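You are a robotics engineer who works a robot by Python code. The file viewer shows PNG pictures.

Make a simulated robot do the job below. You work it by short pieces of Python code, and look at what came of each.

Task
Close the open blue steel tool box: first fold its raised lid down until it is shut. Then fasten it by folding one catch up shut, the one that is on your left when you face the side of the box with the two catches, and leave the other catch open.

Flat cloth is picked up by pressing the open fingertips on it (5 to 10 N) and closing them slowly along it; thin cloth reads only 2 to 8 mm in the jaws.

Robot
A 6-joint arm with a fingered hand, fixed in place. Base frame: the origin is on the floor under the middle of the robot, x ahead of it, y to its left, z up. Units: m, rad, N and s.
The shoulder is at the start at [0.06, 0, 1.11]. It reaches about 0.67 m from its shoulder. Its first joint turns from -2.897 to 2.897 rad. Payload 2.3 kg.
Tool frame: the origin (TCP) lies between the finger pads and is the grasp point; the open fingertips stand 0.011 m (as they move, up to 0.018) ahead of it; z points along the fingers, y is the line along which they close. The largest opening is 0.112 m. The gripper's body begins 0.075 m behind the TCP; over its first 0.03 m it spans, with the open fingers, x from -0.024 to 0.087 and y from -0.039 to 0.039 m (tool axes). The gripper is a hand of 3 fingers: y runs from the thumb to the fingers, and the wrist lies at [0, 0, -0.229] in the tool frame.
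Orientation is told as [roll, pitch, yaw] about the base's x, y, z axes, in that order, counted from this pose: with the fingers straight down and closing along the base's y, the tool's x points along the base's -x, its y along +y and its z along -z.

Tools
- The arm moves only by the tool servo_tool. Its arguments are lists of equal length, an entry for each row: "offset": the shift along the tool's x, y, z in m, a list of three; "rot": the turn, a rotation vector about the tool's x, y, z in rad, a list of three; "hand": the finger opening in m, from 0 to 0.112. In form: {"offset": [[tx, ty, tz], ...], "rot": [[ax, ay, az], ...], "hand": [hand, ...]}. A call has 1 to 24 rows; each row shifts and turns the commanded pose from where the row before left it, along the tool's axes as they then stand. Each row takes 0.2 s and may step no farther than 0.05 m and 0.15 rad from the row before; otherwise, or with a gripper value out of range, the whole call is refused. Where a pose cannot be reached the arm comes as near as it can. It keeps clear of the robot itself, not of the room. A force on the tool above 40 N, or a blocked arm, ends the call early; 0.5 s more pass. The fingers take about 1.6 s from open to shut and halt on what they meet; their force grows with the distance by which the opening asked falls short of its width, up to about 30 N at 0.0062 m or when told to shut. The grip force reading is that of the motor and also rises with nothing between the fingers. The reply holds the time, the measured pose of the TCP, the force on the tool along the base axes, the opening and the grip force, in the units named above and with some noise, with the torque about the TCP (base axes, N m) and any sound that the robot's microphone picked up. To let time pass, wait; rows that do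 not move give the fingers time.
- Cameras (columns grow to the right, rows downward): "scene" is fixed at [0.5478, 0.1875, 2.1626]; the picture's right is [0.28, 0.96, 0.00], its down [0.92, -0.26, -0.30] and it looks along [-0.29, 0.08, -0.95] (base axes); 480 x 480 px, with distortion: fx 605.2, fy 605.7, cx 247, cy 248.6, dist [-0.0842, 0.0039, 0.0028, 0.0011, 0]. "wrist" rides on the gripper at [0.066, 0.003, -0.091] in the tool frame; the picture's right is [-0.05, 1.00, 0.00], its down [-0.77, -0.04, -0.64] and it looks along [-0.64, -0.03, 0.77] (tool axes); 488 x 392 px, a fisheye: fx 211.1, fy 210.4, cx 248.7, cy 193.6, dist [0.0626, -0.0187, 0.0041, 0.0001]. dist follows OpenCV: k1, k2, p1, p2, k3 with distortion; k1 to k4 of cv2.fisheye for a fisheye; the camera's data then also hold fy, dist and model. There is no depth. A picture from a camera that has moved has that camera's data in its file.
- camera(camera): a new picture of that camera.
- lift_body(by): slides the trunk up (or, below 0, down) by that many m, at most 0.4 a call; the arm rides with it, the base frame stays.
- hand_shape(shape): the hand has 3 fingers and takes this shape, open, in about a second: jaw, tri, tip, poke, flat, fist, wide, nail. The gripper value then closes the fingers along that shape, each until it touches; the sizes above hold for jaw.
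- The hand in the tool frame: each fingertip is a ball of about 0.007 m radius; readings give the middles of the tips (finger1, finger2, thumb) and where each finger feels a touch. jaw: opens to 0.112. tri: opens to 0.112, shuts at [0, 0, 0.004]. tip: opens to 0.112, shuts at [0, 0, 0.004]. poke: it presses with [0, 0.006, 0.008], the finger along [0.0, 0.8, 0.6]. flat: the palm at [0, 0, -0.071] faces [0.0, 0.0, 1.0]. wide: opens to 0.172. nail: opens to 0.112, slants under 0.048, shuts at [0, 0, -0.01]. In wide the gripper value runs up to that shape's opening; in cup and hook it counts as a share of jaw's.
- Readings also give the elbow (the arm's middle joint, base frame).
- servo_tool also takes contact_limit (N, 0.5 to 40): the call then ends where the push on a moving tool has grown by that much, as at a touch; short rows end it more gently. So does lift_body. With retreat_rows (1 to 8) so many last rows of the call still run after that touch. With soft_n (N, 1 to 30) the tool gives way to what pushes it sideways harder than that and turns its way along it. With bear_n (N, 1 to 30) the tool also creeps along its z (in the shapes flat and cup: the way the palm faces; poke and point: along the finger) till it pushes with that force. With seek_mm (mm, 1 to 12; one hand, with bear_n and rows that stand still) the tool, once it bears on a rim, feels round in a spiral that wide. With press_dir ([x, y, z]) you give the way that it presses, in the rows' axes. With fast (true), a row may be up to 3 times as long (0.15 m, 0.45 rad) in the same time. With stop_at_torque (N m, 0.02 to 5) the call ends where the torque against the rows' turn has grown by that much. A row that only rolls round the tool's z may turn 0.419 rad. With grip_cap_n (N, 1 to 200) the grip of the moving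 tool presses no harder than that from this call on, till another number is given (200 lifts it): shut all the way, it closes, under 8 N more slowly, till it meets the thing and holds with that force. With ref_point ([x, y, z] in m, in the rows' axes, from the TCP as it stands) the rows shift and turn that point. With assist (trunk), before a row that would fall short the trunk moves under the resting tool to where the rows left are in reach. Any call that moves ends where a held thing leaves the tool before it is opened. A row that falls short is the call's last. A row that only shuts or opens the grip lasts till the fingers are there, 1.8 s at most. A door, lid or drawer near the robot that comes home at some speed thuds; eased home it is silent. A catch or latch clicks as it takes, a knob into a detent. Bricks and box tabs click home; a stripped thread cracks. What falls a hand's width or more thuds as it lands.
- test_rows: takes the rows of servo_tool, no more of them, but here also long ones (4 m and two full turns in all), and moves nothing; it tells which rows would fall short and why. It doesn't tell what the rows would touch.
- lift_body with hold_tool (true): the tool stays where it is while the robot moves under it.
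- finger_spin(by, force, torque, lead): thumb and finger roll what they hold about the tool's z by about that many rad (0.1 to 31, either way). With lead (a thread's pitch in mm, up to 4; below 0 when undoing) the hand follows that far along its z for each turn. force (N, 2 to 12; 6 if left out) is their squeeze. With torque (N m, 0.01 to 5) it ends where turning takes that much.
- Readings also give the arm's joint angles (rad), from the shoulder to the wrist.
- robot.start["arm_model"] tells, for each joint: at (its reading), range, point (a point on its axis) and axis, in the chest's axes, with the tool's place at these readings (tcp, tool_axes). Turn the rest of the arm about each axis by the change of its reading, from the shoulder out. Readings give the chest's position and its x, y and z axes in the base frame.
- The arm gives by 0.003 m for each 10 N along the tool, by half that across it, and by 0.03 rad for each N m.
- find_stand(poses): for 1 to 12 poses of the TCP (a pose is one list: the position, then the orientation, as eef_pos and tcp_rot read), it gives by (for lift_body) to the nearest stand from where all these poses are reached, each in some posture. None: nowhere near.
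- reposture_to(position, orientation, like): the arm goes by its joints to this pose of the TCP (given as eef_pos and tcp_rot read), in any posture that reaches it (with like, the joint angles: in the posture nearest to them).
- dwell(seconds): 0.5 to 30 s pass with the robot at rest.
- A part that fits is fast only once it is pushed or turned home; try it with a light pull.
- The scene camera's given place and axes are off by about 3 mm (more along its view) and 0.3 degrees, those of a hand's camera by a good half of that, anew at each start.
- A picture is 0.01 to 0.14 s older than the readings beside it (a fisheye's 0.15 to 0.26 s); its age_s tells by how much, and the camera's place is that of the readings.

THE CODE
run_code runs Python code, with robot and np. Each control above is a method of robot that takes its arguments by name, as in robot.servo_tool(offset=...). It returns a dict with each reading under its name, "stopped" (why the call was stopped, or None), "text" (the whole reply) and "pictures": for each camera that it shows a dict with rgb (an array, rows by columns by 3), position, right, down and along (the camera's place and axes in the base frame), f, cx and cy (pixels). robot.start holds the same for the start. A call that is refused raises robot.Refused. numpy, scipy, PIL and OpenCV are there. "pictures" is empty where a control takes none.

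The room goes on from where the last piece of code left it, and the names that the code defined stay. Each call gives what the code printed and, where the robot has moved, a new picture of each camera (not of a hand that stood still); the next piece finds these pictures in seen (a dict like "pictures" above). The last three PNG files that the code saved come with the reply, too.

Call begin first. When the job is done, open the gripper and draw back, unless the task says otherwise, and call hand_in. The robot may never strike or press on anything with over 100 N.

Request:
begin()

```text
The code runs in /workdir/runs/start0.
t: 0.0
eef_pos: [0.2868, 0.0449, 1.2266]
tcp_rot: [-0.002, -0.001, 0.001]
ft_force: [-1.3, 0.6, -0.3]
wrist_torque: [0.03, 0.01, 0.02]
width: 0.1118
finger_force: 0.1
shape: jaw
fingertips: [[0.0099, 0.0624, 0.004], [-0.0102, 0.0617, 0.0053], [0.0003, -0.0632, 0.0043]]
joint angles: [-0.187, 0.108, 0.0, 1.002, -1.192, 2.749, -2.576]
elbow: [0.1134, 0.0124, 1.3326]
trunk travel left (down, up): [-0.465, 0.125]
chest position: [-0.0009, 0.0028, 1.1103]
chest axes: [[1.0, 0.0004, 0.0007], [-0.0004, 1.0, -0.0013], [-0.0007, 0.0013, 1.0]]
at 0 s; pictures: scene, wrist
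```

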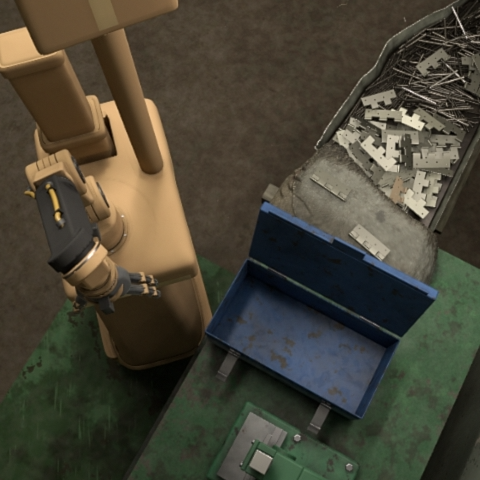

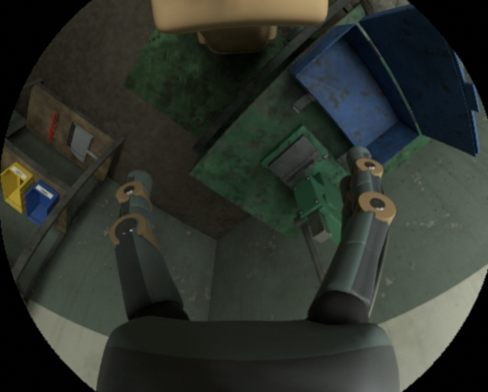

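```python
import cv2
from PIL import Image
print(robot.start.keys())
for k,v in robot.start.items():
    if k not in ('pictures','text'): print(k,v)
for c,p in robot.start['pictures'].items():
    print(c,{k:v for k,v in p.items() if k!='rgb'})
def save(p,name,box=None,s=2,g=1.0):
    im=p['rgb']
    if box: im=im[box[1]:box[3],box[0]:box[2]]
    im=cv2.resize(im,None,fx=s,fy=s,interpolation=cv2.INTER_CUBIC)
    if g!=1: im=(255*(im/255.)**g).astype(np.uint8)
    Image.fromarray(im).save(name)
P0=robot.start['pictures']
save(P0['scene'],'a.png',(180,170,480,480),4,0.75)
save(P0['wrist'],'b.png',(230,0,488,260),4,0.75)
```

```text
dict_keys(['stopped', 'text', 't', 'eef_pos', 'tcp_rot', 'ft_force', 'wrist_torque', 'width', 'finger_force', 'shape', 'fingertips', 'joint angles', 'elbow', 'trunk travel left (down, up)', 'chest position', 'chest axes', 'pictures', 'arm_model'])
stopped None
t 0.0
eef_pos [0.2868, 0.0449, 1.2266]
tcp_rot [-0.002, -0.001, 0.001]
ft_force [-1.3, 0.6, -0.3]
wrist_torque [0.03, 0.01, 0.02]
width 0.1118
finger_force 0.1
shape jaw
fingertips [[0.0099, 0.0624, 0.004], [-0.0102, 0.0617, 0.0053], [0.0003, -0.0632, 0.0043]]
joint angles [-0.187, 0.108, 0.0, 1.002, -1.192, 2.749, -2.576]
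elbow [0.1134, 0.0124, 1.3326]
trunk travel left (down, up) [-0.465, 0.125]
chest position [-0.0009, 0.0028, 1.1103]
chest axes [[1.0, 0.0004, 0.0007], [-0.0004, 1.0, -0.0013], [-0.0007, 0.0013, 1.0]]
arm_model {'at': [-0.1864, 0.10838, 0.0, 1.00252, -1.19119, 2.74942, -2.57593], 'range': [[-2.86234, 2.86234], [-1.46608, 2.05949], [0.0, 0.0], [0.03491, 2.56563], [-2.86234, 2.86234], [-2.86234, 2.86234], [-3.00197, 3.00197]], 'point': [[0.0607, -0.0013, -0.1412], [0.0608, -0.0014, 0.0001], [0.0681, -0.0002, 0.0683], [0.1146, 0.0084, 0.2242], [0.161, 0.0171, 0.2811], [0.2875, 0.0408, 0.3448], [0.2876, 0.041, 0.2748]], 'axis': [[-0.0007, 0.0013, -1.0], [-0.1853, 0.9827, 0.0014], [0.0, 0.0, 0.0], [-0.1853, 0.9827, 0.0014], [0.8809, 0.1655, 0.4434], [0.7314, 0.4651, -0.4987], [0.0002, 0.0028, -1.0]], 'slides': [False, False, False, False, False, False, False], 'tcp': [0.2876, 0.0415, 0.1161], 'tool_axes': [[-1.0, 0.0005, -0.0002], [0.0005, 1.0, 0.0028], [0.0002, 0.0028, -1.0]]}
scene {'position': array([0.5478, 0.1875, 2.1626]), 'right': array([0.2758, 0.9612, 0.    ]), 'down': array([ 0.9173, -0.2632, -0.2989]), 'along': array([-0.2873,  0.0824, -0.9543]), 'f': 605.2, 'cx': 247.0, 'cy': 248.6, 'fy': 605.7, 'dist': array([-0.0842,  0.0039,  0.0028,  0.0011,  0.    ]), 'model': 'radial', 'age_s': 0.098}
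wrist {'position': array([0.2183, 0.0492, 1.3178]), 'right': array([0.045 , 0.999 , 0.0012]), 'down': array([ 0.7694, -0.0354,  0.6377]), 'along': array([ 0.6371, -0.0279, -0.7703]), 'f': 211.1, 'cx': 248.7, 'cy': 193.6, 'fy': 210.4, 'dist': array([ 0.0626, -0.0187,  0.0041,  0.0001]), 'model': 'fisheye', 'age_s': 0.256}
at 0 s; pictures: a.png, b.png
```

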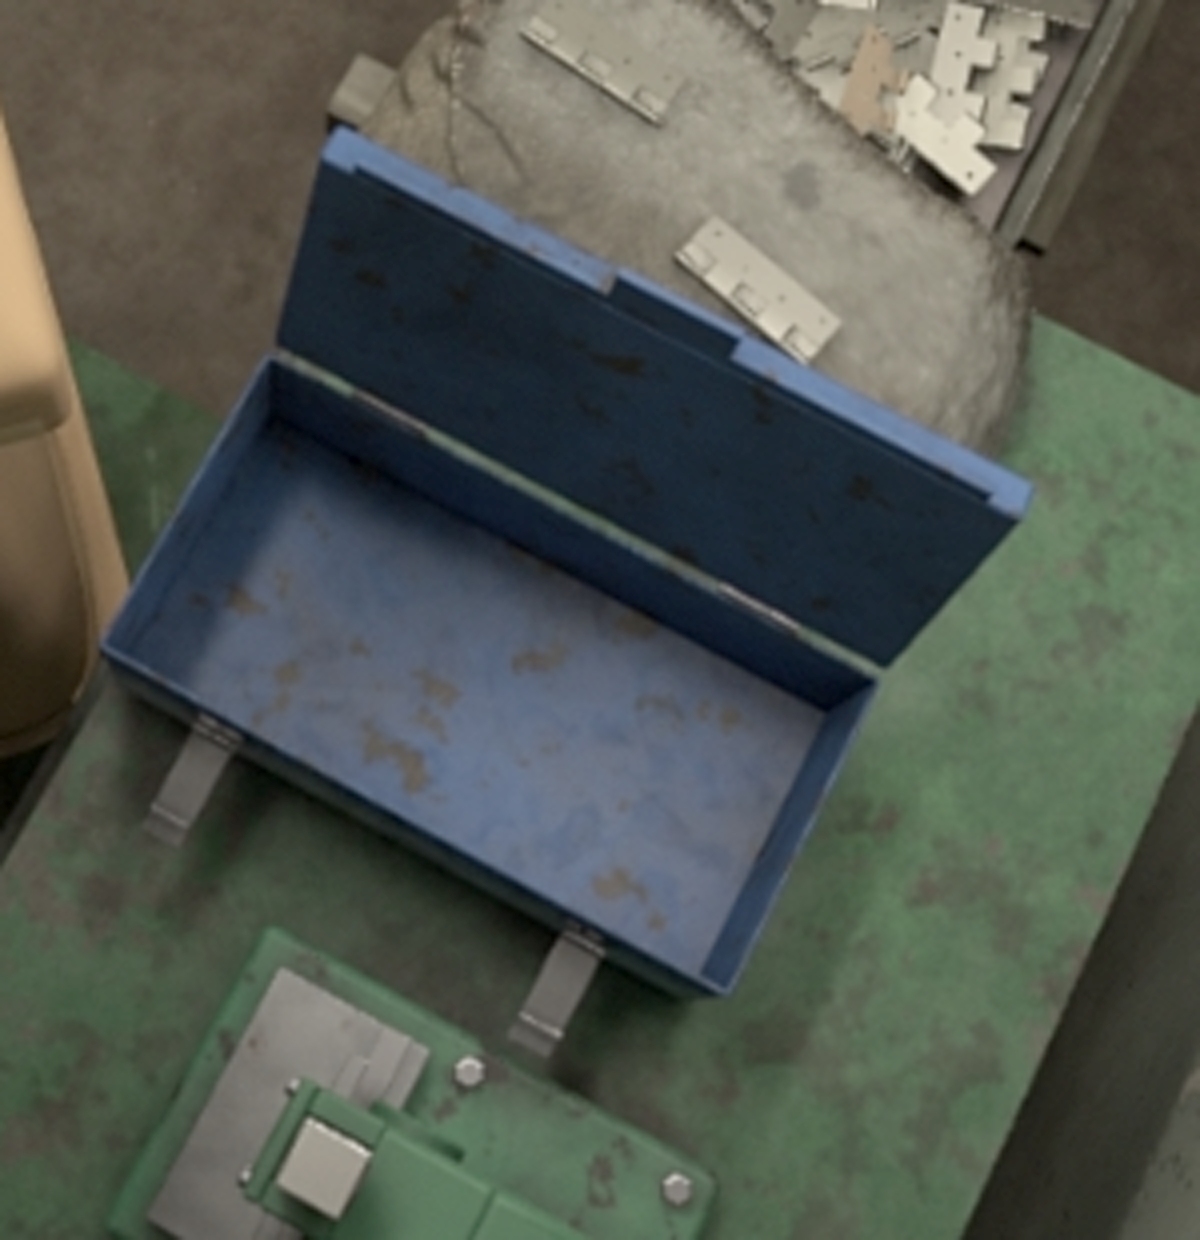

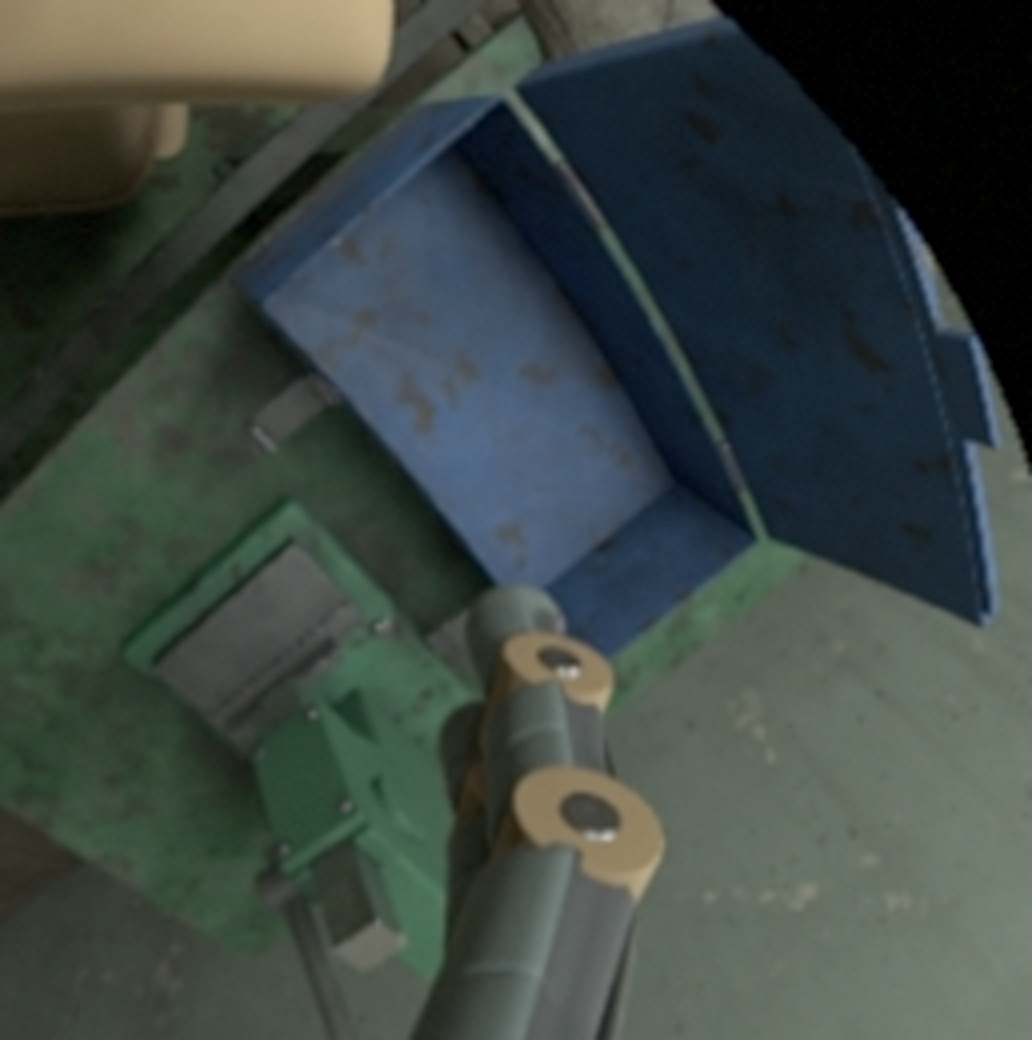

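```python
def ray(p,uv):
    K=np.array([[p['f'],0,p['cx']],[0,p['fy'],p['cy']],[0,0,1.]])
    a=np.array(uv,float).reshape(1,1,2)
    if p['model']=='fisheye':
        xd=(uv[0]-p['cx'])/p['f']; yd=(uv[1]-p['cy'])/p['fy']
        rd=np.hypot(xd,yd); th=rd; k=p['dist']
        for i in range(30):
            th=rd/(1+k[0]*th**2+k[1]*th**4+k[2]*th**6+k[3]*th**8)
        v=np.array([np.sin(th)*xd/rd,np.sin(th)*yd/rd,np.cos(th)])
    else:
        n=cv2.undistortPoints(a,K,np.array(p['dist'])).ravel(); v=np.array([n[0],n[1],1])
    d=v[0]*np.array(p['right'])+v[1]*np.array(p['down'])+v[2]*np.array(p['along'])
    return np.array(p['position']),d/np.linalg.norm(d)
def proj(p,X):
    X=np.array(X,float)-p['position']
    v=np.array([X@p['right'],X@p['down'],X@p['along']])
    k=p['dist']
    if p['model']=='fisheye':
        r=np.hypot(v[0],v[1]); th=np.arctan2(r,v[2]); rd=th*(1+k[0]*th**2+k[1]*th**4+k[2]*th**6+k[3]*th**8)
        x,y=rd*v[0]/r,rd*v[1]/r
    else:
        a,b=v[0]/v[2],v[1]/v[2]; r2=a*a+b*b; c=1+k[0]*r2+k[1]*r2**2+k[4]*r2**3
        x=a*c+2*k[2]*a*b+k[3]*(r2+2*a*a); y=b*c+k[2]*(r2+2*b*b)+2*k[3]*a*b
    return np.array([p['f']*x+p['cx'],p['fy']*y+p['cy']])
def tri(rays):
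    A=np.zeros((3,3));b=np.zeros(3)
    for o,d in rays:
        M=np.eye(3)-np.outer(d,d);A+=M;b+=M@o
    X=np.linalg.solve(A,b)
    return X,[round(float(np.linalg.norm(np.cross(X-o,d))),4) for o,d in rays]
def px(uv,box,s): return (box[0]+(uv[0]+.5)/s-.5,box[1]+(uv[1]+.5)/s-.5)
def onz(r,z): return r[0]+r[1]*(z-r[0][2])/r[1][2]
np.set_printoptions(precision=4,suppress=True)
S=lambda uv: ray(P0['scene'],px(uv,(180,170),4))
W=lambda uv: ray(P0['wrist'],px(uv,(230,0),4))
pts={'A':((103,650),(262,302)),'B':((272,358),(505,97)),'C':((878,681),(760,541)),'lidR':((1022,518),(982,625)),'lidL':((322,160),(728,20)),
'c1tip':((172,817),(265,438)),'c1root':((218,730),(322,385)),'tabL':((617,273),(970,337)),'tabR':((742,340),(993,445)),'floorC':((826,708),(678,485)),'floorB':((272,418),(452,150)),
'presscorner':((272,930),(292,503)),'bolt':((469,1071),(383,627)),'plate':((283,968),(293,545)),'presstop':((325,1165),(368,945))}
for k,(a,b) in pts.items():
    print(k,*tri([S(a),W(b)]))
```

```text
A [0.2961 0.1601 0.7712] [0.0009, 0.0009]
B [0.1565 0.3016 0.7867] [0.0027, 0.0027]
C [0.4373 0.5807 0.7926] [0.0031, 0.0031]
lidR [0.3958 0.6234 0.9854] [0.0032, 0.0032]
lidL [0.1061 0.3442 0.9395] [0.0034, 0.0034]
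c1tip [0.3958 0.1728 0.7405] [0.0008, 0.0008]
c1root [0.3556 0.2111 0.7429] [0.0003, 0.0003]
tabL [0.2261 0.4606 1.0154] [0.0026, 0.0026]
tabR [0.2753 0.5102 1.014 ] [0.0034, 0.0034]
floorC [0.4364 0.5759 0.6772] [0.0013, 0.0013]
floorB [0.1863 0.2917 0.7419] [0.0038, 0.0038]
presscorner [0.4699 0.2118 0.6777] [0.0008, 0.0008]
bolt [0.5795 0.3004 0.6923] [0.0016, 0.0016]
plate [0.4947 0.2102 0.7045] [0.0007, 0.0007]
presstop [0.594  0.1996 1.0246] [0.0003, 0.0003]
at 0 s; pictures: none, as the robot has not moved
```

```python
from scipy.spatial.transform import Rotation as Rot
R0=np.diag([-1.,1,-1])
def Rof(rpy): return Rot.from_euler('xyz',rpy).as_matrix()@R0
def rpyof(R): return Rot.from_matrix(R@R0.T).as_euler('xyz')
last=robot.start
cmd={'p':np.array(last['eef_pos']),'R':Rof(last['tcp_rot']),'h':0.112}
def show(r):
    print({k:r.get(k) for k in ['stopped','t','eef_pos','tcp_rot','ft_force','wrist_torque','width','finger_force','joint angles','elbow','chest position']})
def sync(r=None):
    r=r or last
    cmd['p']=np.array(r['eef_pos']);cmd['R']=Rof(r['tcp_rot'])
def rows_to(wps,step=0.04,rstep=0.12,start=None):
    p,R,h=start or (cmd['p'],cmd['R'],cmd['h'])
    off=[];rot=[];hand=[]
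    for (p1,R1,h1) in wps:
        p1=np.array(p1,float)
        rv=Rot.from_matrix(R.T@R1).as_rotvec()
        n=max(1,int(np.ceil(np.linalg.norm(p1-p)/step)),int(np.ceil(np.linalg.norm(rv)/rstep)))
        d=(p1-p)/n
        for i in range(n):
            off.append((R.T@d).tolist());rot.append((rv/n).tolist());hand.append(float(h1))
            R=R@Rot.from_rotvec(rv/n).as_matrix()
        p=p1;h=h1
    return off,rot,hand
def go(wps,step=0.04,rstep=0.12,verbose=True,**kw):
    global last
    off,rot,hand=rows_to(wps,step,rstep)
    for i in range(0,len(off),24):
        r=robot.servo_tool(offset=off[i:i+24],rot=rot[i:i+24],hand=hand[i:i+24],**kw)
        last=r
        if r['stopped']: break
    cmd['h']=wps[-1][2]
    sync(r)
    if verbose: show(r)
    return r
def test(wps):
    off,rot,hand=rows_to(wps,0.5,1.0)
    r=robot.test_rows(offset=off,rot=rot,hand=hand)
    print(r['text'])
test([([0.25,0.22,1.15],Rof([0,0,0.8]),0.112)])
```

```text
every row is in reach
fingertips at the last pose, as now bent (base frame): [[0.199, 0.255, 1.145], [0.213, 0.269, 1.145], [0.295, 0.175, 1.146]]
at 0 s; pictures: scene, wrist
```

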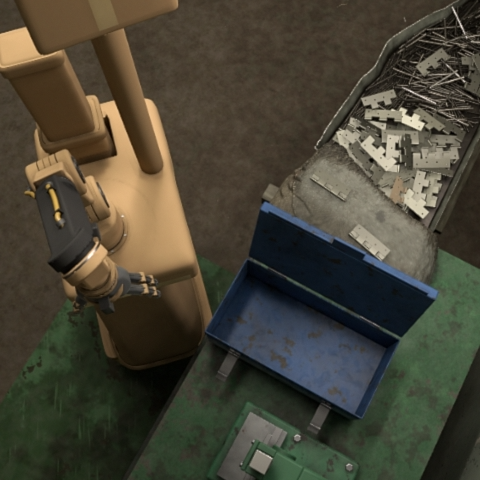

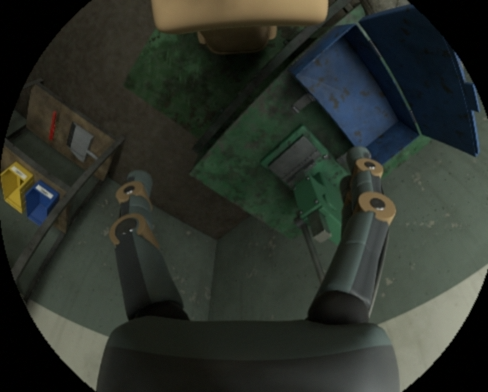

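```python
go([([0.22,0.2,1.12],Rof([0,0,0.8]),0.112)])
robot.dwell(seconds=0.5)
def snap(c='wrist'):
    return robot.camera(camera=c)['pictures'][c]
V={}
V[1]=snap()
save(V[1],'a.png',None,3,0.7)
```

```text
{'stopped': None, 't': 2.5, 'eef_pos': [0.2201, 0.1994, 1.1204], 'tcp_rot': [0.002, -0.003, 0.793], 'ft_force': [-0.5, 0.6, -0.1], 'wrist_torque': [-0.02, 0.0, 0.01], 'width': 0.1118, 'finger_force': 0.1, 'joint angles': [-0.878, 0.049, 0.0, 1.609, -0.55, 1.784, -2.042], 'elbow': [0.0857, 0.0314, 1.3371], 'chest position': [-0.001, 0.0031, 1.1103]}
at 3 s; pictures: scene, wrist, a.png
```

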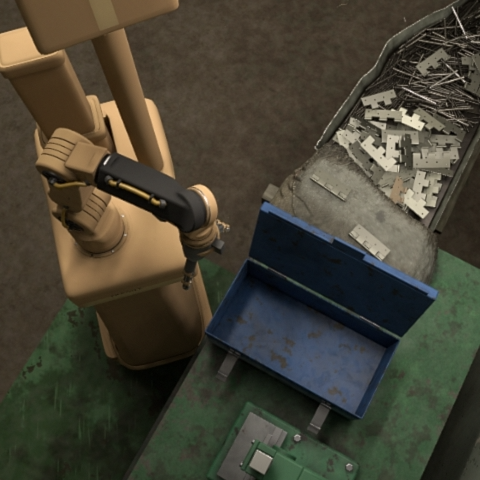

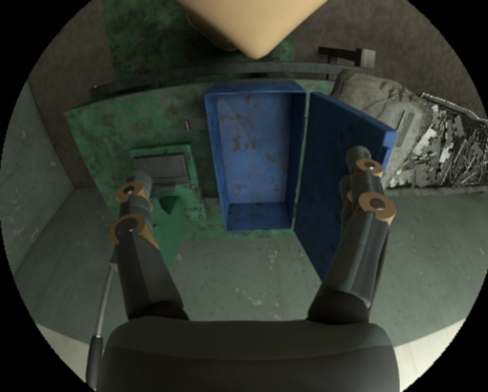

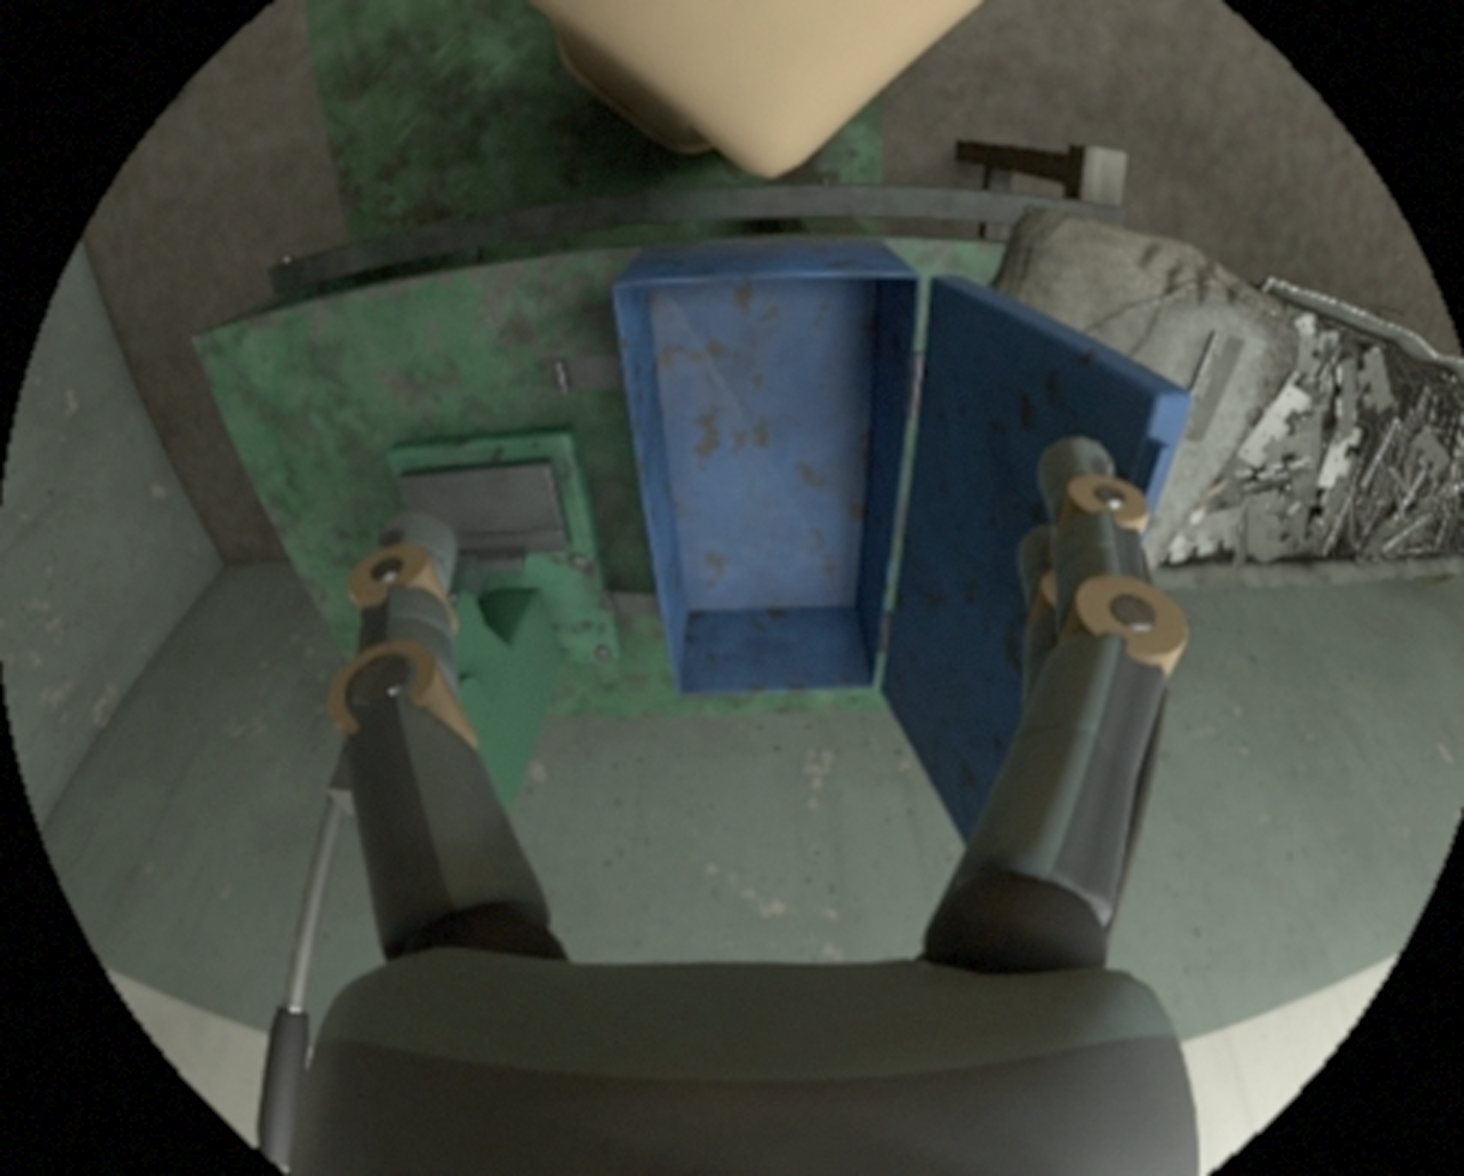

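```python
test([([0.33,0.24,1.08],Rof([0,0,2.0]),0.112)])
go([([0.33,0.24,1.08],Rof([0,0,2.0]),0.112)])
robot.dwell(seconds=0.5)
V[2]=snap()
save(V[2],'a.png',None,3,0.7)
```

```text
would fall short: row 2 (row 2: joint 6 at its end (1 is at the shoulder); short by 0.037 m and 0.367 rad; another posture of the arm reaches the last pose; with assist the robot looks for a place from which the rows are in reach)
fingertips at the last pose, as now bent (base frame): [[0.278, 0.205, 1.075], [0.269, 0.223, 1.075], [0.387, 0.267, 1.076]]
{'stopped': None, 't': 5.1, 'eef_pos': [0.2989, 0.2284, 1.0901], 'tcp_rot': [0.001, -0.002, 1.645], 'ft_force': [0.0, -0.4, 0.2], 'wrist_torque': [0.0, -0.01, -0.05], 'width': 0.1118, 'finger_force': 0.1, 'joint angles': [-0.754, 0.394, 0.0, 1.271, -0.548, 1.777, -3.014], 'elbow': [0.1444, 0.0782, 1.3113], 'chest position': [-0.0008, 0.0033, 1.1103]}
at 6 s; pictures: scene, wrist, a.png
```

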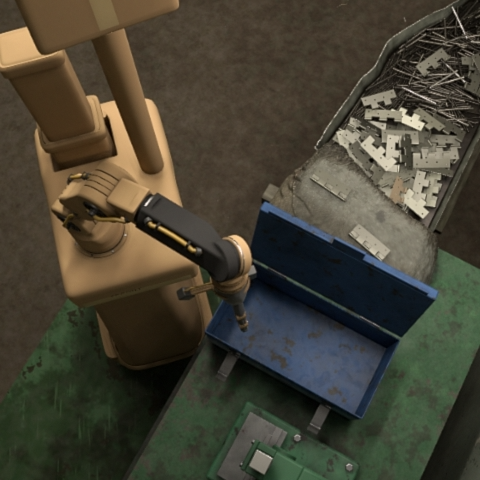

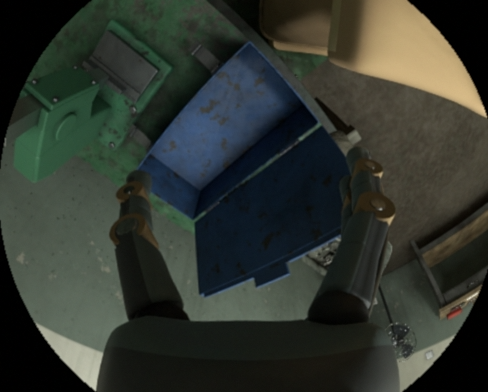

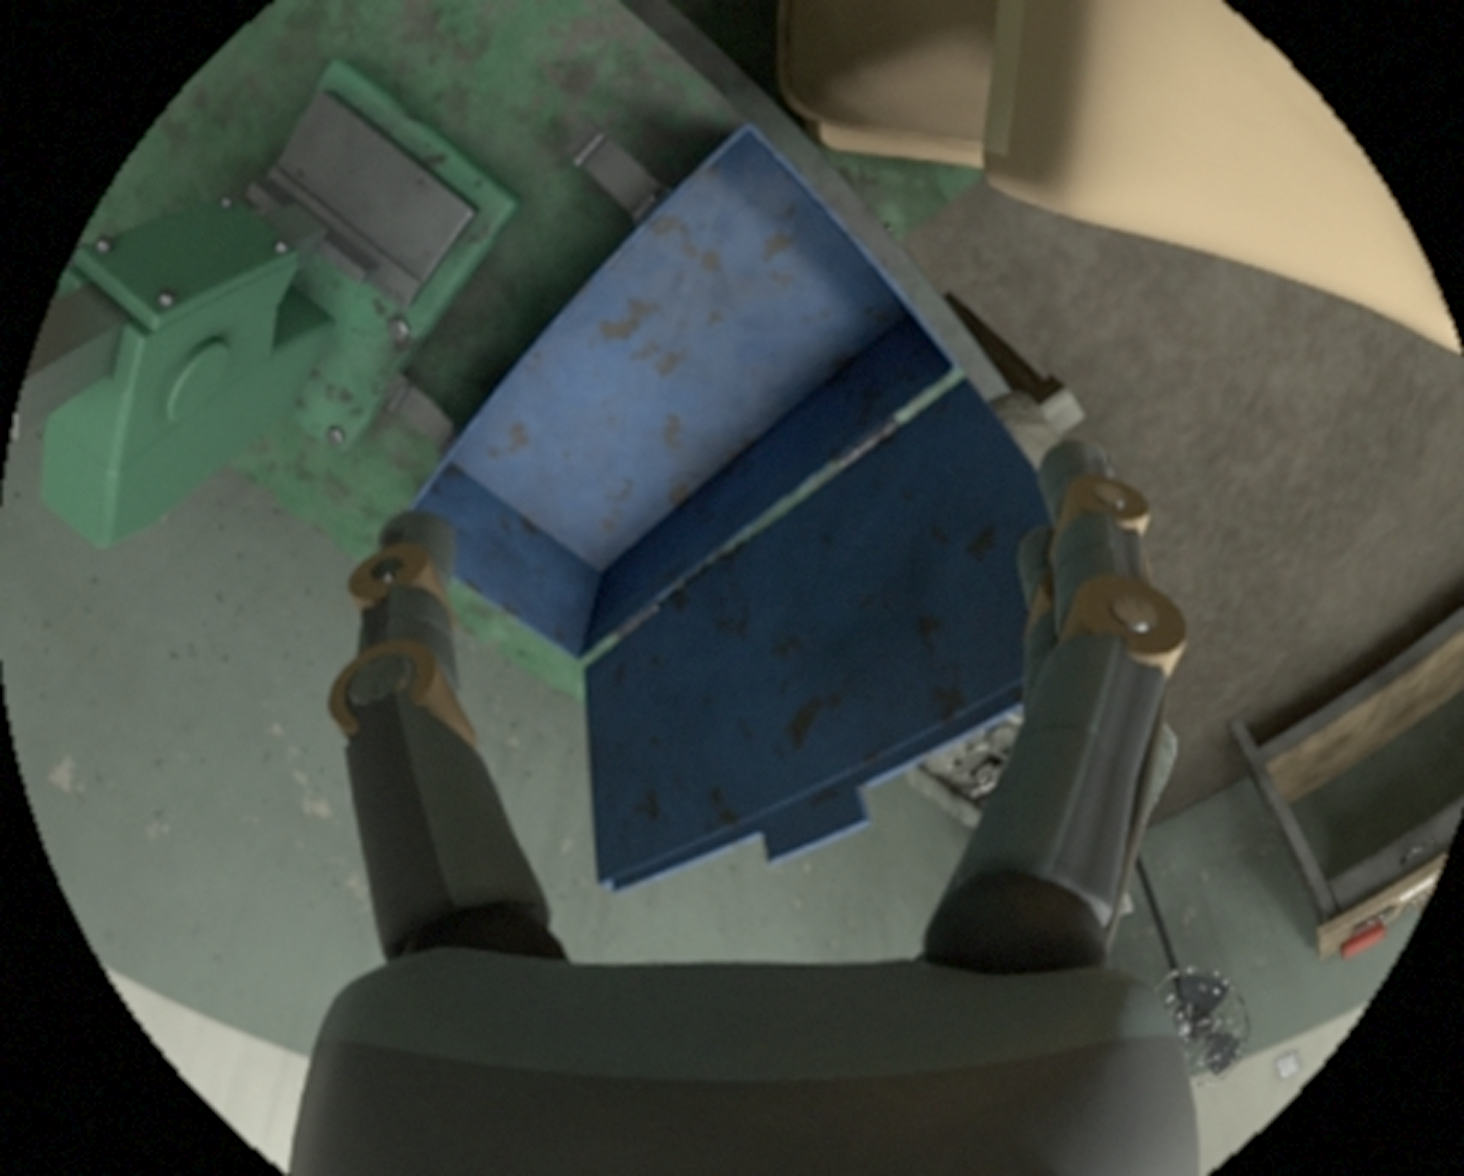

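```python
W1=lambda uv: ray(V[1],px(uv,(0,0),3))
W2=lambda uv: ray(V[2],px(uv,(0,0),3))
pts={'A':[S((103,650)),W((262,302)),W1((616,288)),W2((750,125))],
'B':[S((272,358)),W((505,97)),W1((918,276)),W2((957,369))],
'C':[S((878,681)),W((760,541)),W1((876,686)),W2((582,657))],
'D':[S((726,994)),W1((680,692))],
'lidR':[S((1022,518)),W((982,625)),W2((600,884))],
'lidL_in':[S((322,160)),W1((1155,396))],
'lidL_out':[S((338,127)),W1((1188,394))],
'lidL_hinge':[S((277,345)),W1((932,279)),W2((966,377)),W((519,88))],
'lidR_hinge':[S((886,668)),W1((882,692)),W2((585,667)),W((770,540))],
'tabL':[S((617,273)),W((970,337)),W2((868,821))],'tabR':[S((742,340)),W((993,445)),W2((770,861))],
'tabLroot':[W((940,337)),W2((860,789))],'tabRroot':[W((965,443)),W2((762,834))],
'c1glint':[S((172,817)),W((265,438)),W1((561,376)),W2((590,149))],
'floorC':[S((826,708)),W((678,485)),W1((857,607)),W2((600,570))],
'bolt':[S((469,1071)),W((383,627)),W2((400,328)),W1((579,561))],
'bolt2':[S((677,1188)),W2((337,435)),W1((602,652))],
'presscorner':[S((272,930)),W((292,503)),W1((571,432)),W2((516,205))],
'Abot':[W((232,278)),W1((645,250))],
'Bbot':[W1((880,243)),W((440,100))],
}
X={}
for k,rs in pts.items():
    X[k],e=tri(rs);print(k,X[k],e)
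```

```text
A [0.2981 0.1578 0.7884] [0.0025, 0.0049, 0.0038, 0.0007]
B [0.1577 0.2994 0.7894] [0.0023, 0.0038, 0.0039, 0.0011]
C [0.4379 0.5805 0.7915] [0.0022, 0.0039, 0.0005, 0.0014]
D [0.5789 0.4391 0.792 ] [0.0003, 0.0003]
lidR [0.3964 0.6224 0.9874] [0.0027, 0.004, 0.0018]
lidL_in [0.1179 0.3392 0.9828] [0.0004, 0.0004]
lidL_out [0.1023 0.3528 0.9799] [0.0005, 0.0005]
lidL_hinge [0.1522 0.304  0.7958] [0.0026, 0.003, 0.0011, 0.0049]
lidR_hinge [0.4336 0.5843 0.7997] [0.0012, 0.0014, 0.0013, 0.0038]
tabL [0.2266 0.4603 1.0169] [0.0025, 0.003, 0.0012]
tabR [0.2758 0.5096 1.016 ] [0.0034, 0.0038, 0.0014]
tabLroot [0.2294 0.4615 0.9974] [0.0003, 0.0003]
tabRroot [0.28   0.5146 0.9957] [0.0011, 0.0011]
c1glint [0.3962 0.1701 0.7487] [0.0022, 0.0036, 0.0042, 0.0013]
floorC [0.4383 0.5749 0.6746] [0.0014, 0.0041, 0.0009, 0.0046]
bolt [0.5795 0.2978 0.6981] [0.0011, 0.0042, 0.0019, 0.0031]
bolt2 [0.6764 0.3927 0.6989] [0.0016, 0.001, 0.0027]
presscorner [0.4703 0.2099 0.6821] [0.0011, 0.0029, 0.0027, 0.0021]
Abot [0.2903 0.1554 0.6944] [0.001, 0.001]
Bbot [0.1624 0.2628 0.7839] [0.0006, 0.0006]
at 6 s; pictures: none, as the robot has not moved
```

```python
AM=robot.start['arm_model']
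at=np.array(AM['at']);axs=np.array(AM['axis']);pnt=np.array(AM['point']);rng=np.array(AM['range'])
def fk(q,chest):
    R=np.eye(3);t=np.zeros(3);P=[]
    for i in range(7):
        P.append(R@pnt[i]+t+chest)
        if i==2: continue
        Ri=Rot.from_rotvec(axs[i]/np.linalg.norm(axs[i])*(q[i]-at[i])).as_matrix()
        t=t+R@(pnt[i]-Ri@pnt[i]);R=R@Ri
    return R@np.array(AM['tcp'])+t+chest,R@np.array(AM['tool_axes']).T,P
p,R,P=fk(last['joint angles'],np.array(last['chest position']));print(p,rpyof(R),P[3])
from scipy.optimize import least_squares
idx=[0,1,3,4,5,6]
def ik(p,R,zc,q0,bounded=True):
    ch=np.array([-0.001,0.003,zc])
    def f(x):
        q=np.zeros(7);q[idx]=x
        pp,RR,_=fk(q,ch)
        return np.r_[pp-p,0.2*Rot.from_matrix(RR@R.T).as_rotvec()]
    x0=np.clip(np.array(q0)[idx],rng[idx,0]+1e-3,rng[idx,1]-1e-3)
    s=least_squares(f,x0,bounds=(rng[idx,0],rng[idx,1]),xtol=1e-6,ftol=1e-8,max_nfev=60)
    q=np.zeros(7);q[idx]=s.x
    return q,np.linalg.norm(s.fun)
def iks(p,R,zc,n=14):
    out=[];rs=np.random.RandomState(0)
    for i in range(n):
        q0=rs.uniform(rng[:,0],rng[:,1]);q0[0]=-np.arctan2(p[1],p[0]);q0[1]=0.6;q0[3]=1.2
        q,e=ik(p,R,zc,q0)
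        if e<1e-3 and not any(np.abs(q-o).max()<0.05 for o in out): out.append(q)
    return out
ang=np.deg2rad(45.1)
U=np.array([np.cos(ang),np.sin(ang),0]);N=np.array([np.sin(ang),-np.cos(ang),0]);Z=np.array([0,0,1.])
A0=np.array([0.2983,0.158,0.])
def B2W(a,b,z): return A0+a*U+b*N+z*Z
def W2B(p): return np.array([(p-A0)@U,(p-A0)@N,p[2]])
for k in X: print(k,W2B(X[k]))
```

```text
[0.2993 0.2278 1.0915] [ 0.001  -0.0058  1.6451] [0.1443 0.0807 1.3101]
A [-0.0003  0.      0.7884]
B [ 0.0009 -0.1994  0.7894]
C [ 0.3978 -0.1994  0.7915]
D [0.3972 0.0004 0.792 ]
lidR [ 0.3983 -0.2583  0.9874]
lidL_in [ 0.0011 -0.2557  0.9828]
lidL_out [-0.0004 -0.2763  0.9799]
lidL_hinge [ 0.0003 -0.2066  0.7958]
lidR_hinge [ 0.3975 -0.2051  0.7997]
tabL [ 0.1635 -0.2641  1.0169]
tabR [ 0.2332 -0.2641  1.016 ]
tabLroot [ 0.1663 -0.263   0.9974]
tabRroot [ 0.2396 -0.2647  0.9957]
c1glint [0.0777 0.0608 0.7487]
floorC [ 0.3941 -0.1951  0.6746]
bolt [0.2975 0.1005 0.6981]
bolt2 [0.4331 0.1022 0.6989]
presscorner [0.1582 0.0852 0.6821]
Abot [-0.0075 -0.0038  0.6944]
Bbot [-0.0216 -0.1703  0.7839]
at 6 s; pictures: none, as the robot has not moved
```

```python
def test(wps,quiet=False,**kw):
    off,rot,hand=rows_to(wps,0.1,0.3)
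    r=robot.test_rows(offset=off[:24],rot=rot[:24],hand=hand[:24])
    ok=r['text'].startswith('every row is in reach')
    if not ok or not quiet: print(r['text'])
    return ok
def sgo(wps,**kw):
    assert test(wps,True)
    return go(wps,**kw)
sgo([(B2W(0.05,-0.15,1.10),Rof([0,0,0.9]),0.112),(B2W(0.08,-0.235,1.07),Rof([0,0,0.79]),0.112)])
robot.dwell(seconds=0.5)
V[3]=snap()
save(V[3],'a.png',None,3,0.7)
```

```text
{'stopped': None, 't': 8.2, 'eef_pos': [0.1862, 0.3794, 1.0721], 'tcp_rot': [-0.007, -0.008, 0.789], 'ft_force': [-0.4, -0.9, 0.0], 'wrist_torque': [0.0, 0.0, -0.01], 'width': 0.1118, 'finger_force': 0.0, 'joint angles': [-1.248, 0.873, 0.0, 0.518, -0.766, 2.173, -1.873], 'elbow': [0.1236, 0.1873, 1.2348], 'chest position': [-0.0012, 0.0033, 1.1101]}
at 9 s; pictures: scene, wrist, a.png
```

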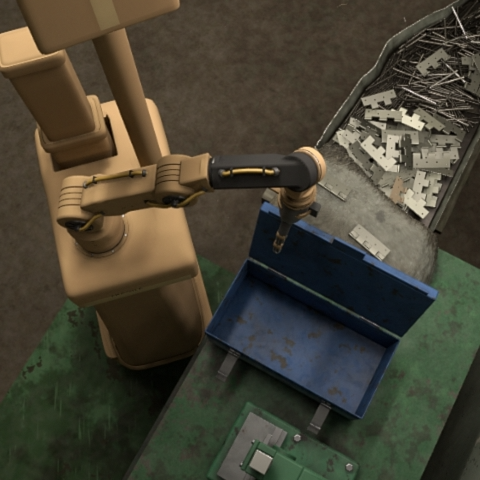

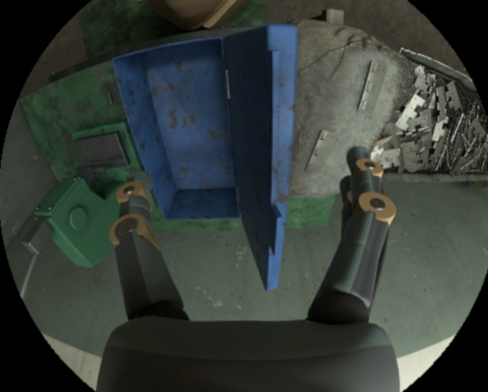

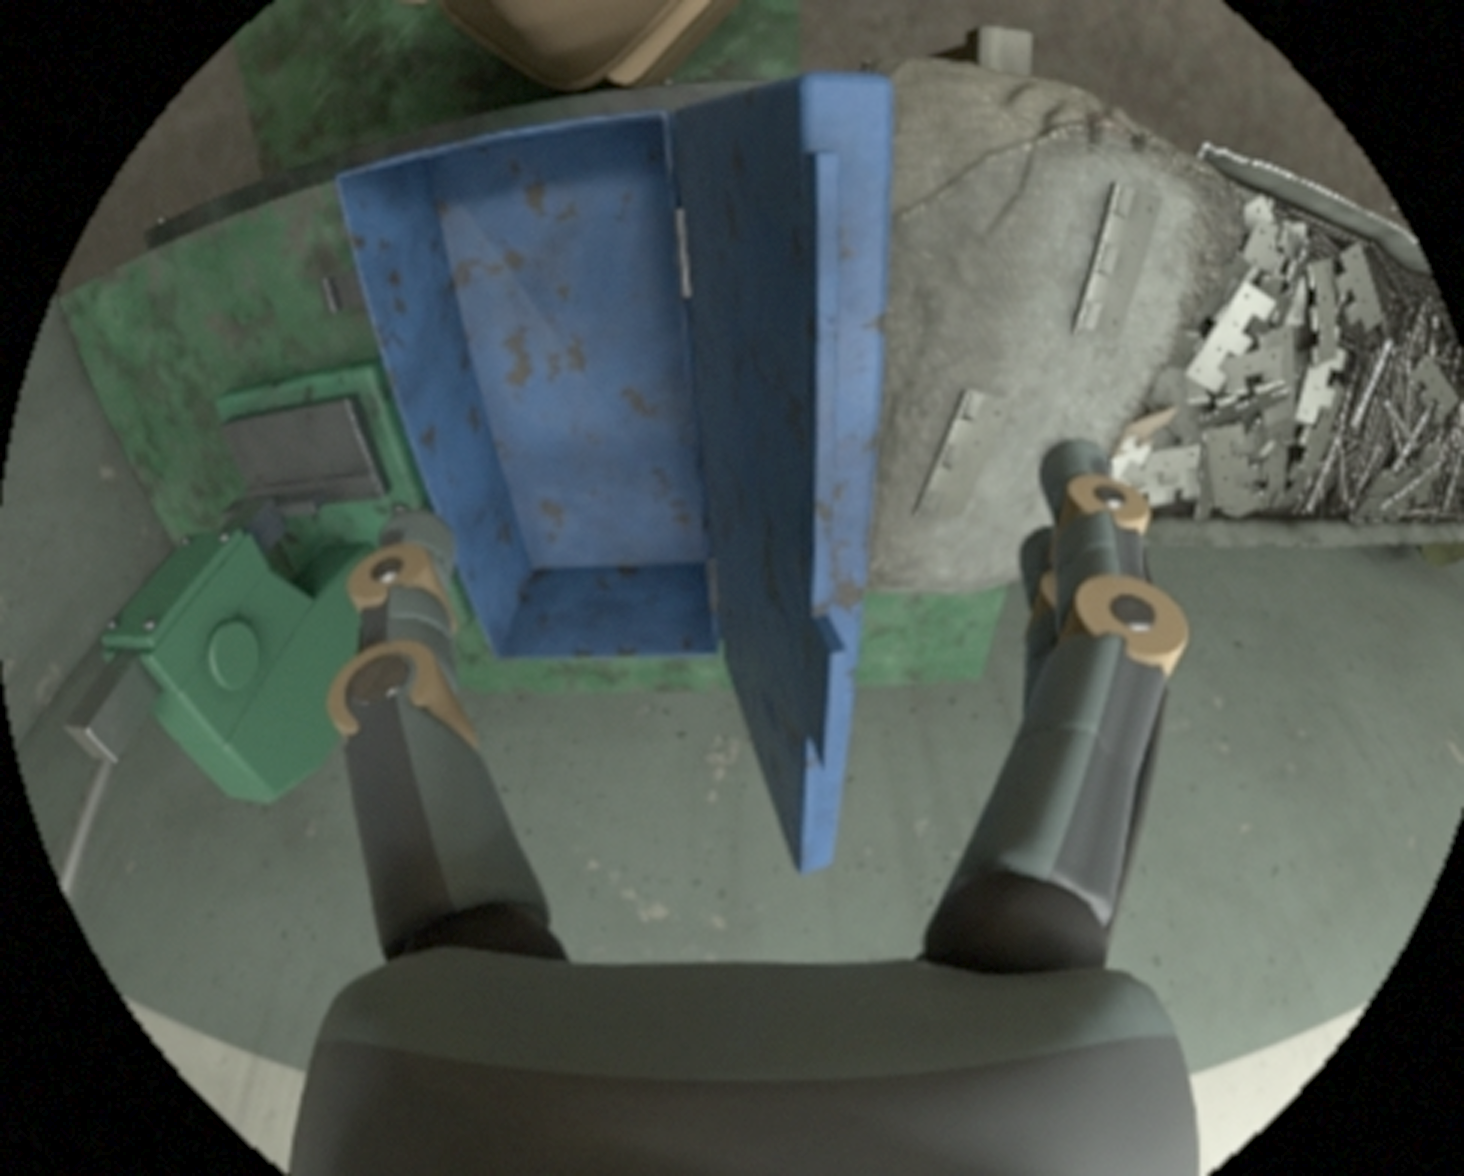

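```python
HB,HZ=-0.2045,0.790
def lidframe(th):
    t=np.deg2rad(th)
    return np.cos(t)*N+np.sin(t)*Z, -np.sin(t)*N+np.cos(t)*Z
def tabpose(th,al,phi=None,rad=0.226,a=0.19,flip=False,m=0.002):
    r,mm=lidframe(th)
    p=B2W(a,HB,HZ)+rad*r+m*mm
    r2,m2=lidframe(th if phi is None else phi)
    z=-r2*np.cos(np.deg2rad(al))+U*np.sin(np.deg2rad(al))
    y=-m2 if flip else m2
    return p,np.column_stack([np.cross(y,z),y,z])
for al in (30,40,50):
  for zc in (0.9,1.0,1.1):
    s=''
    for th,phi in ((105,95),(80,78),(50,55),(25,35),(0,15)):
        p,R=tabpose(th,al,phi)
        w=p-0.229*R[:,2]
        s+=' %.3f'%np.linalg.norm(w-np.array([0.06,0.002,zc]))
    print(al,zc,s)
for zc in (1.0,):
  for th,phi in ((105,95),(50,55),(0,15)):
    print(th,*iks(*tabpose(th,40,phi),zc),sep='\n  ')
```

```text
30 0.9  0.518 0.473 0.435 0.429 0.450
30 1.0  0.466 0.416 0.392 0.417 0.473
30 1.1  0.432 0.376 0.372 0.429 0.515
40 0.9  0.482 0.435 0.395 0.390 0.412
40 1.0  0.431 0.378 0.353 0.380 0.438
40 1.1  0.399 0.340 0.336 0.396 0.484
50 0.9  0.446 0.398 0.356 0.351 0.375
50 1.0  0.397 0.342 0.316 0.345 0.405
50 1.1  0.370 0.309 0.305 0.367 0.456
105
  [-1.39    0.7763  0.      0.7491 -0.8524  1.2932 -1.2512]
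50
  [-0.4914  0.5105  0.      1.5714  0.8694  0.8729 -2.5989]
  [-0.4915  0.5108  0.      1.571  -1.814  -0.8729  1.0014]
0
  [-0.128   1.6706  0.      0.5827  0.9398  1.6797 -2.9173]
  [-0.1282  1.6717  0.      0.5803 -1.1842 -1.6797  1.2433]
at 9 s; pictures: none, as the robot has not moved
```

```python
def trace(al,zc,phi0,phi1,q0=[-1.39,0.78,0,0.75,-0.85,1.29,-1.25]):
    q=q0
    for th in np.linspace(105,0,11):
        phi=phi1+(phi0-phi1)*th/105
        p,R=tabpose(th,al,phi)
        q,e=ik(p,R,zc,q)
        _,_,P=fk(q,np.array([0,0,zc]))
        print(round(th),q,round(e,4),W2B(P[3]),W2B(P[5]))
for al,zc,a,b in ((42,0.99,100,15),(45,0.98,100,25)):
    print(al,zc,a,b);trace(al,zc,a,b)
# press head corners
W3=lambda uv: ray(V[3],px(uv,(0,0),3))
for k,rs in {'bolt tl':[W2((281,247)),W3((226,537))],'bolt t2':[W2((166,299)),W3((150,625))],'b3':[W2((103,245)),W3((110,631))],'b4':[W2((226,202)),W3((187,542))],'ramtop':[S((372,1152)),W3((114,760))],'rear':[W2((103,545)),W3((268,800))],
 'trunk':[W1((772,177)),ray(P0['scene'],(197,272)),W((388,90))]}.items():
    x,e=tri(rs);print(k,x,W2B(x),e)
```

```text
42 0.99 100 15
105 [-1.4284  0.8169  0.      0.6589 -0.9728  1.3876 -1.2992] 0.0 [-0.1306 -0.1676  1.125 ] [ 0.0356 -0.2915  1.1752]
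94 [-1.2811  0.5579  0.      1.0771 -0.7249  1.0463 -1.1973] 0.0 [-0.1517 -0.1249  1.1684] [ 0.0356 -0.2257  1.1851]
84 [-1.1042  0.4146  0.      1.3162 -0.4041  0.8002 -1.3112] 0.0 [-0.1671 -0.0927  1.1874] [ 0.0356 -0.1592  1.1837]
74 [-0.9081  0.3499  0.      1.4741  0.05    0.6536 -1.6523] 0.0 [-0.1749 -0.0683  1.1947] [ 0.0355 -0.0939  1.171 ]
63 [-0.7119  0.3609  0.      1.5689  0.5379  0.6611 -2.1339] 0.0 [-0.1721 -0.0472  1.1935] [ 0.0355 -0.0317  1.1475]
52 [-0.5356  0.4423  0.      1.6049  0.858   0.7947 -2.5319] 0.0 [-0.1596 -0.0243  1.184 ] [0.0355 0.0257 1.1138]
42 [-0.3914  0.5828  0.      1.5832  1.0043  0.9754 -2.7916] 0.0 [-0.1414  0.0027  1.1645] [0.0355 0.0764 1.0709]
32 [-0.2817  0.7688  0.      1.5035  1.0519  1.1586 -2.9526] 0.0 [-0.1226  0.0319  1.1336] [0.0355 0.1192 1.0201]
21 [-0.2065  0.9953  0.      1.3332  1.0261  1.3323 -3.002 ] 0.0036 [-0.1065  0.0587  1.0893] [0.039  0.1539 0.9659]
10 [-0.1567  1.2642  0.      1.0799  0.9914  1.4992 -3.002 ] 0.0061 [-0.0971  0.0783  1.0304] [0.0419 0.1795 0.9043]
0 [-0.1289  1.5565  0.      0.794   1.0018  1.6388 -3.002 ] 0.0006 [-0.0993  0.0844  0.9632] [0.0362 0.189  0.836 ]
45 0.98 100 25
105 [-1.4388  0.7449  0.      0.7848 -0.9945  1.2901 -1.2058] 0.0 [-0.1399 -0.1629  1.1281] [ 0.0269 -0.29    1.1671]
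94 [-1.2993  0.5214  0.      1.1303 -0.7849  0.9994 -1.1283] 0.0 [-0.1587 -0.124   1.1636] [ 0.0269 -0.2283  1.1767]
84 [-1.1318  0.3842  0.      1.3518 -0.5003  0.7626 -1.2204] 0.0 [-0.1738 -0.0938  1.181 ] [ 0.0269 -0.1658  1.1761]
74 [-0.9447  0.315   0.      1.5067 -0.0722  0.5957 -1.5284] 0.0 [-0.1825 -0.071   1.1883] [ 0.0269 -0.1043  1.1651]
63 [-0.7545  0.3134  0.      1.608   0.4578  0.5623 -2.0318] 0.0 [-0.1817 -0.0522  1.1885] [ 0.0268 -0.0455  1.1442]
52 [-0.5801  0.3765  0.      1.6594  0.8552  0.6652 -2.4912] 0.0 [-0.1711 -0.0324  1.1818] [0.0268 0.009  1.1139]
42 [-0.434   0.4956  0.      1.6615  1.0536  0.8288 -2.7953] 0.0 [-0.1538 -0.0087  1.167 ] [0.0268 0.0577 1.0751]
32 [-0.3204  0.6585  0.      1.6149  1.1321  0.9997 -2.9871] 0.0 [-0.1345  0.0182  1.1426] [0.0268 0.0992 1.029 ]
21 [-0.2442  0.8604  0.      1.4591  1.0818  1.1572 -3.002 ] 0.0083 [-0.1154  0.0442  1.1064] [0.0346 0.1344 0.9846]
10 [-0.1904  1.0969  0.      1.2514  1.0383  1.308  -3.002 ] 0.0142 [-0.1009  0.0665  1.0577] [0.041  0.1626 0.9308]
0 [-0.1551  1.3758  0.      0.9807  1.0173  1.458  -3.002 ] 0.0147 [-0.0948  0.0803  0.9949] [0.0428 0.1808 0.8666]
bolt tl [0.5596 0.1963 0.8531] [0.2116 0.158  0.8531] [0.0004, 0.0004]
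bolt t2 [0.5577 0.1963 0.9504] [0.2102 0.1567 0.9504] [0.0001, 0.0001]
b3 [0.5891 0.1635 0.9548] [0.2091 0.2021 0.9548] [0.002, 0.002]
b4 [0.5939 0.1626 0.8534] [0.2119 0.2061 0.8534] [0.0001, 0.0001]
ramtop [0.5938 0.2203 1.0303] [0.2527 0.1653 1.0303] [0.0012, 0.0012]
rear [0.6729 0.3201 0.9699] [0.3792 0.151  0.9699] [0.0004, 0.0004]
trunk [0.1811 0.1799 0.9092] [-0.0672 -0.0985  0.9092] [0.0055, 0.01, 0.0104]
at 9 s; pictures: none, as the robot has not moved
```

```python
def arcpose(th,rad=0.226,a=0.19,m=0.002):
    al=np.interp(th,[0,20,40,85,105],[41,39,38,38,41])
    phi=np.interp(th,[0,50,105],[12,50,105])
    ro=np.interp(th,[0,25,55,105],[0.15,0.22,0,0])
    p,R=tabpose(th,al,phi,rad=rad,a=a,m=m)
    return p,R@Rot.from_rotvec([0,0,ro]).as_matrix()
hp=[[x,y,z] for x in np.linspace(-0.024,0.087,6) for y in (-0.039,0,0.039) for z in (-0.075,-0.105)]
hp+=[[0.045*np.cos(t),0.045*np.sin(t),z] for t in np.linspace(0,6.28,12) for z in (-0.12,-0.16,-0.2,-0.24,-0.28)]
hp=np.array(hp)
def dbox(Q,lo,hi): return np.linalg.norm(np.maximum(0,np.maximum(np.array(lo)-Q,Q-np.array(hi))),axis=1).min()
def clear(p,R,th):
    Wp=p+hp@R.T
    Q=np.array([W2B(w) for w in Wp])
    r,m=lidframe(th);d=Wp-B2W(0,HB,HZ)
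    L=np.column_stack([d@U,d@r,d@m])
    return dict(lid=round(min(dbox(L,[0,0,0],[0.397,0.2045,0.022]),dbox(L,[0.02,0,0],[0.377,0.215,0.005])),3),box=round(dbox(Q,[0,-0.2,0.67],[0.397,0,0.79]),3),
      catch=round(dbox(Q,[0.06,0,0.735],[0.095,0.07,0.765]),3),press=round(min(dbox(Q,[0.205,0.14,0.84],[0.45,0.22,1.035]),dbox(Q,[0.155,0.08,0.67],[0.46,0.28,0.71])),3),table=round(Q[:,2].min()-0.673,3))
q=[-1.39,0.78,0,0.75,-0.85,1.29,-1.25]
for th in list(np.linspace(105,0,11))+[-3]:
    p,R=arcpose(th);q,e=ik(p,R,0.995,q);print(round(th),q,round(e,4),clear(p,R,max(th,0)))
```

```text
105 [-1.4539  1.0081  0.      0.3079 -1.1002  1.6411 -1.5134] 0.0 {'lid': np.float64(0.011), 'box': np.float64(0.227), 'catch': np.float64(0.34), 'press': np.float64(0.387), 'table': np.float64(0.324)}
94 [-1.2935  0.6314  0.      0.945  -0.7667  1.1891 -1.2899] 0.0 {'lid': np.float64(0.014), 'box': np.float64(0.229), 'catch': np.float64(0.316), 'press': np.float64(0.338), 'table': np.float64(0.342)}
84 [-1.0984  0.4787  0.      1.1883 -0.4059  0.9552 -1.4107] 0.0 {'lid': np.float64(0.017), 'box': np.float64(0.226), 'catch': np.float64(0.289), 'press': np.float64(0.284), 'table': np.float64(0.343)}
74 [-0.8863  0.4027  0.      1.3746  0.0511  0.7937 -1.7217] 0.0 {'lid': np.float64(0.017), 'box': np.float64(0.211), 'catch': np.float64(0.258), 'press': np.float64(0.23), 'table': np.float64(0.328)}
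63 [-0.6764  0.4204  0.      1.4752  0.5068  0.8111 -2.1615] 0.0 {'lid': np.float64(0.017), 'box': np.float64(0.19), 'catch': np.float64(0.225), 'press': np.float64(0.177), 'table': np.float64(0.307)}
52 [-0.4926  0.5218  0.      1.4998  0.7915  0.9641 -2.5054] 0.0 {'lid': np.float64(0.017), 'box': np.float64(0.162), 'catch': np.float64(0.19), 'press': np.float64(0.131), 'table': np.float64(0.279)}
42 [-0.3576  0.6755  0.      1.4569  0.9008  1.1368 -2.6496] 0.0 {'lid': np.float64(0.017), 'box': np.float64(0.133), 'catch': np.float64(0.159), 'press': np.float64(0.097), 'table': np.float64(0.25)}
32 [-0.2591  0.8636  0.      1.3675  0.9473  1.2948 -2.7204] 0.0 {'lid': np.float64(0.02), 'box': np.float64(0.102), 'catch': np.float64(0.127), 'press': np.float64(0.073), 'table': np.float64(0.219)}
21 [-0.1894  1.0861  0.      1.2162  0.9589  1.4459 -2.7696] 0.0 {'lid': np.float64(0.021), 'box': np.float64(0.067), 'catch': np.float64(0.09), 'press': np.float64(0.062), 'table': np.float64(0.182)}
10 [-0.1453  1.3394  0.      0.9993  0.9671  1.5807 -2.8287] 0.0 {'lid': np.float64(0.017), 'box': np.float64(0.031), 'catch': np.float64(0.046), 'press': np.float64(0.059), 'table': np.float64(0.138)}
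0 [-0.1242  1.6719  0.      0.6044  0.9707  1.7042 -2.7737] 0.0 {'lid': np.float64(0.013), 'box': np.float64(0.023), 'catch': np.float64(0.001), 'press': np.float64(0.055), 'table': np.float64(0.092)}
-3 [-0.1245  1.7753  0.      0.4407  0.9592  1.7106 -2.7158] 0.0 {'lid': np.float64(0.008), 'box': np.float64(0.019), 'catch': np.float64(0.0), 'press': np.float64(0.043), 'table': np.float64(0.08)}
at 9 s; pictures: none, as the robot has not moved
```

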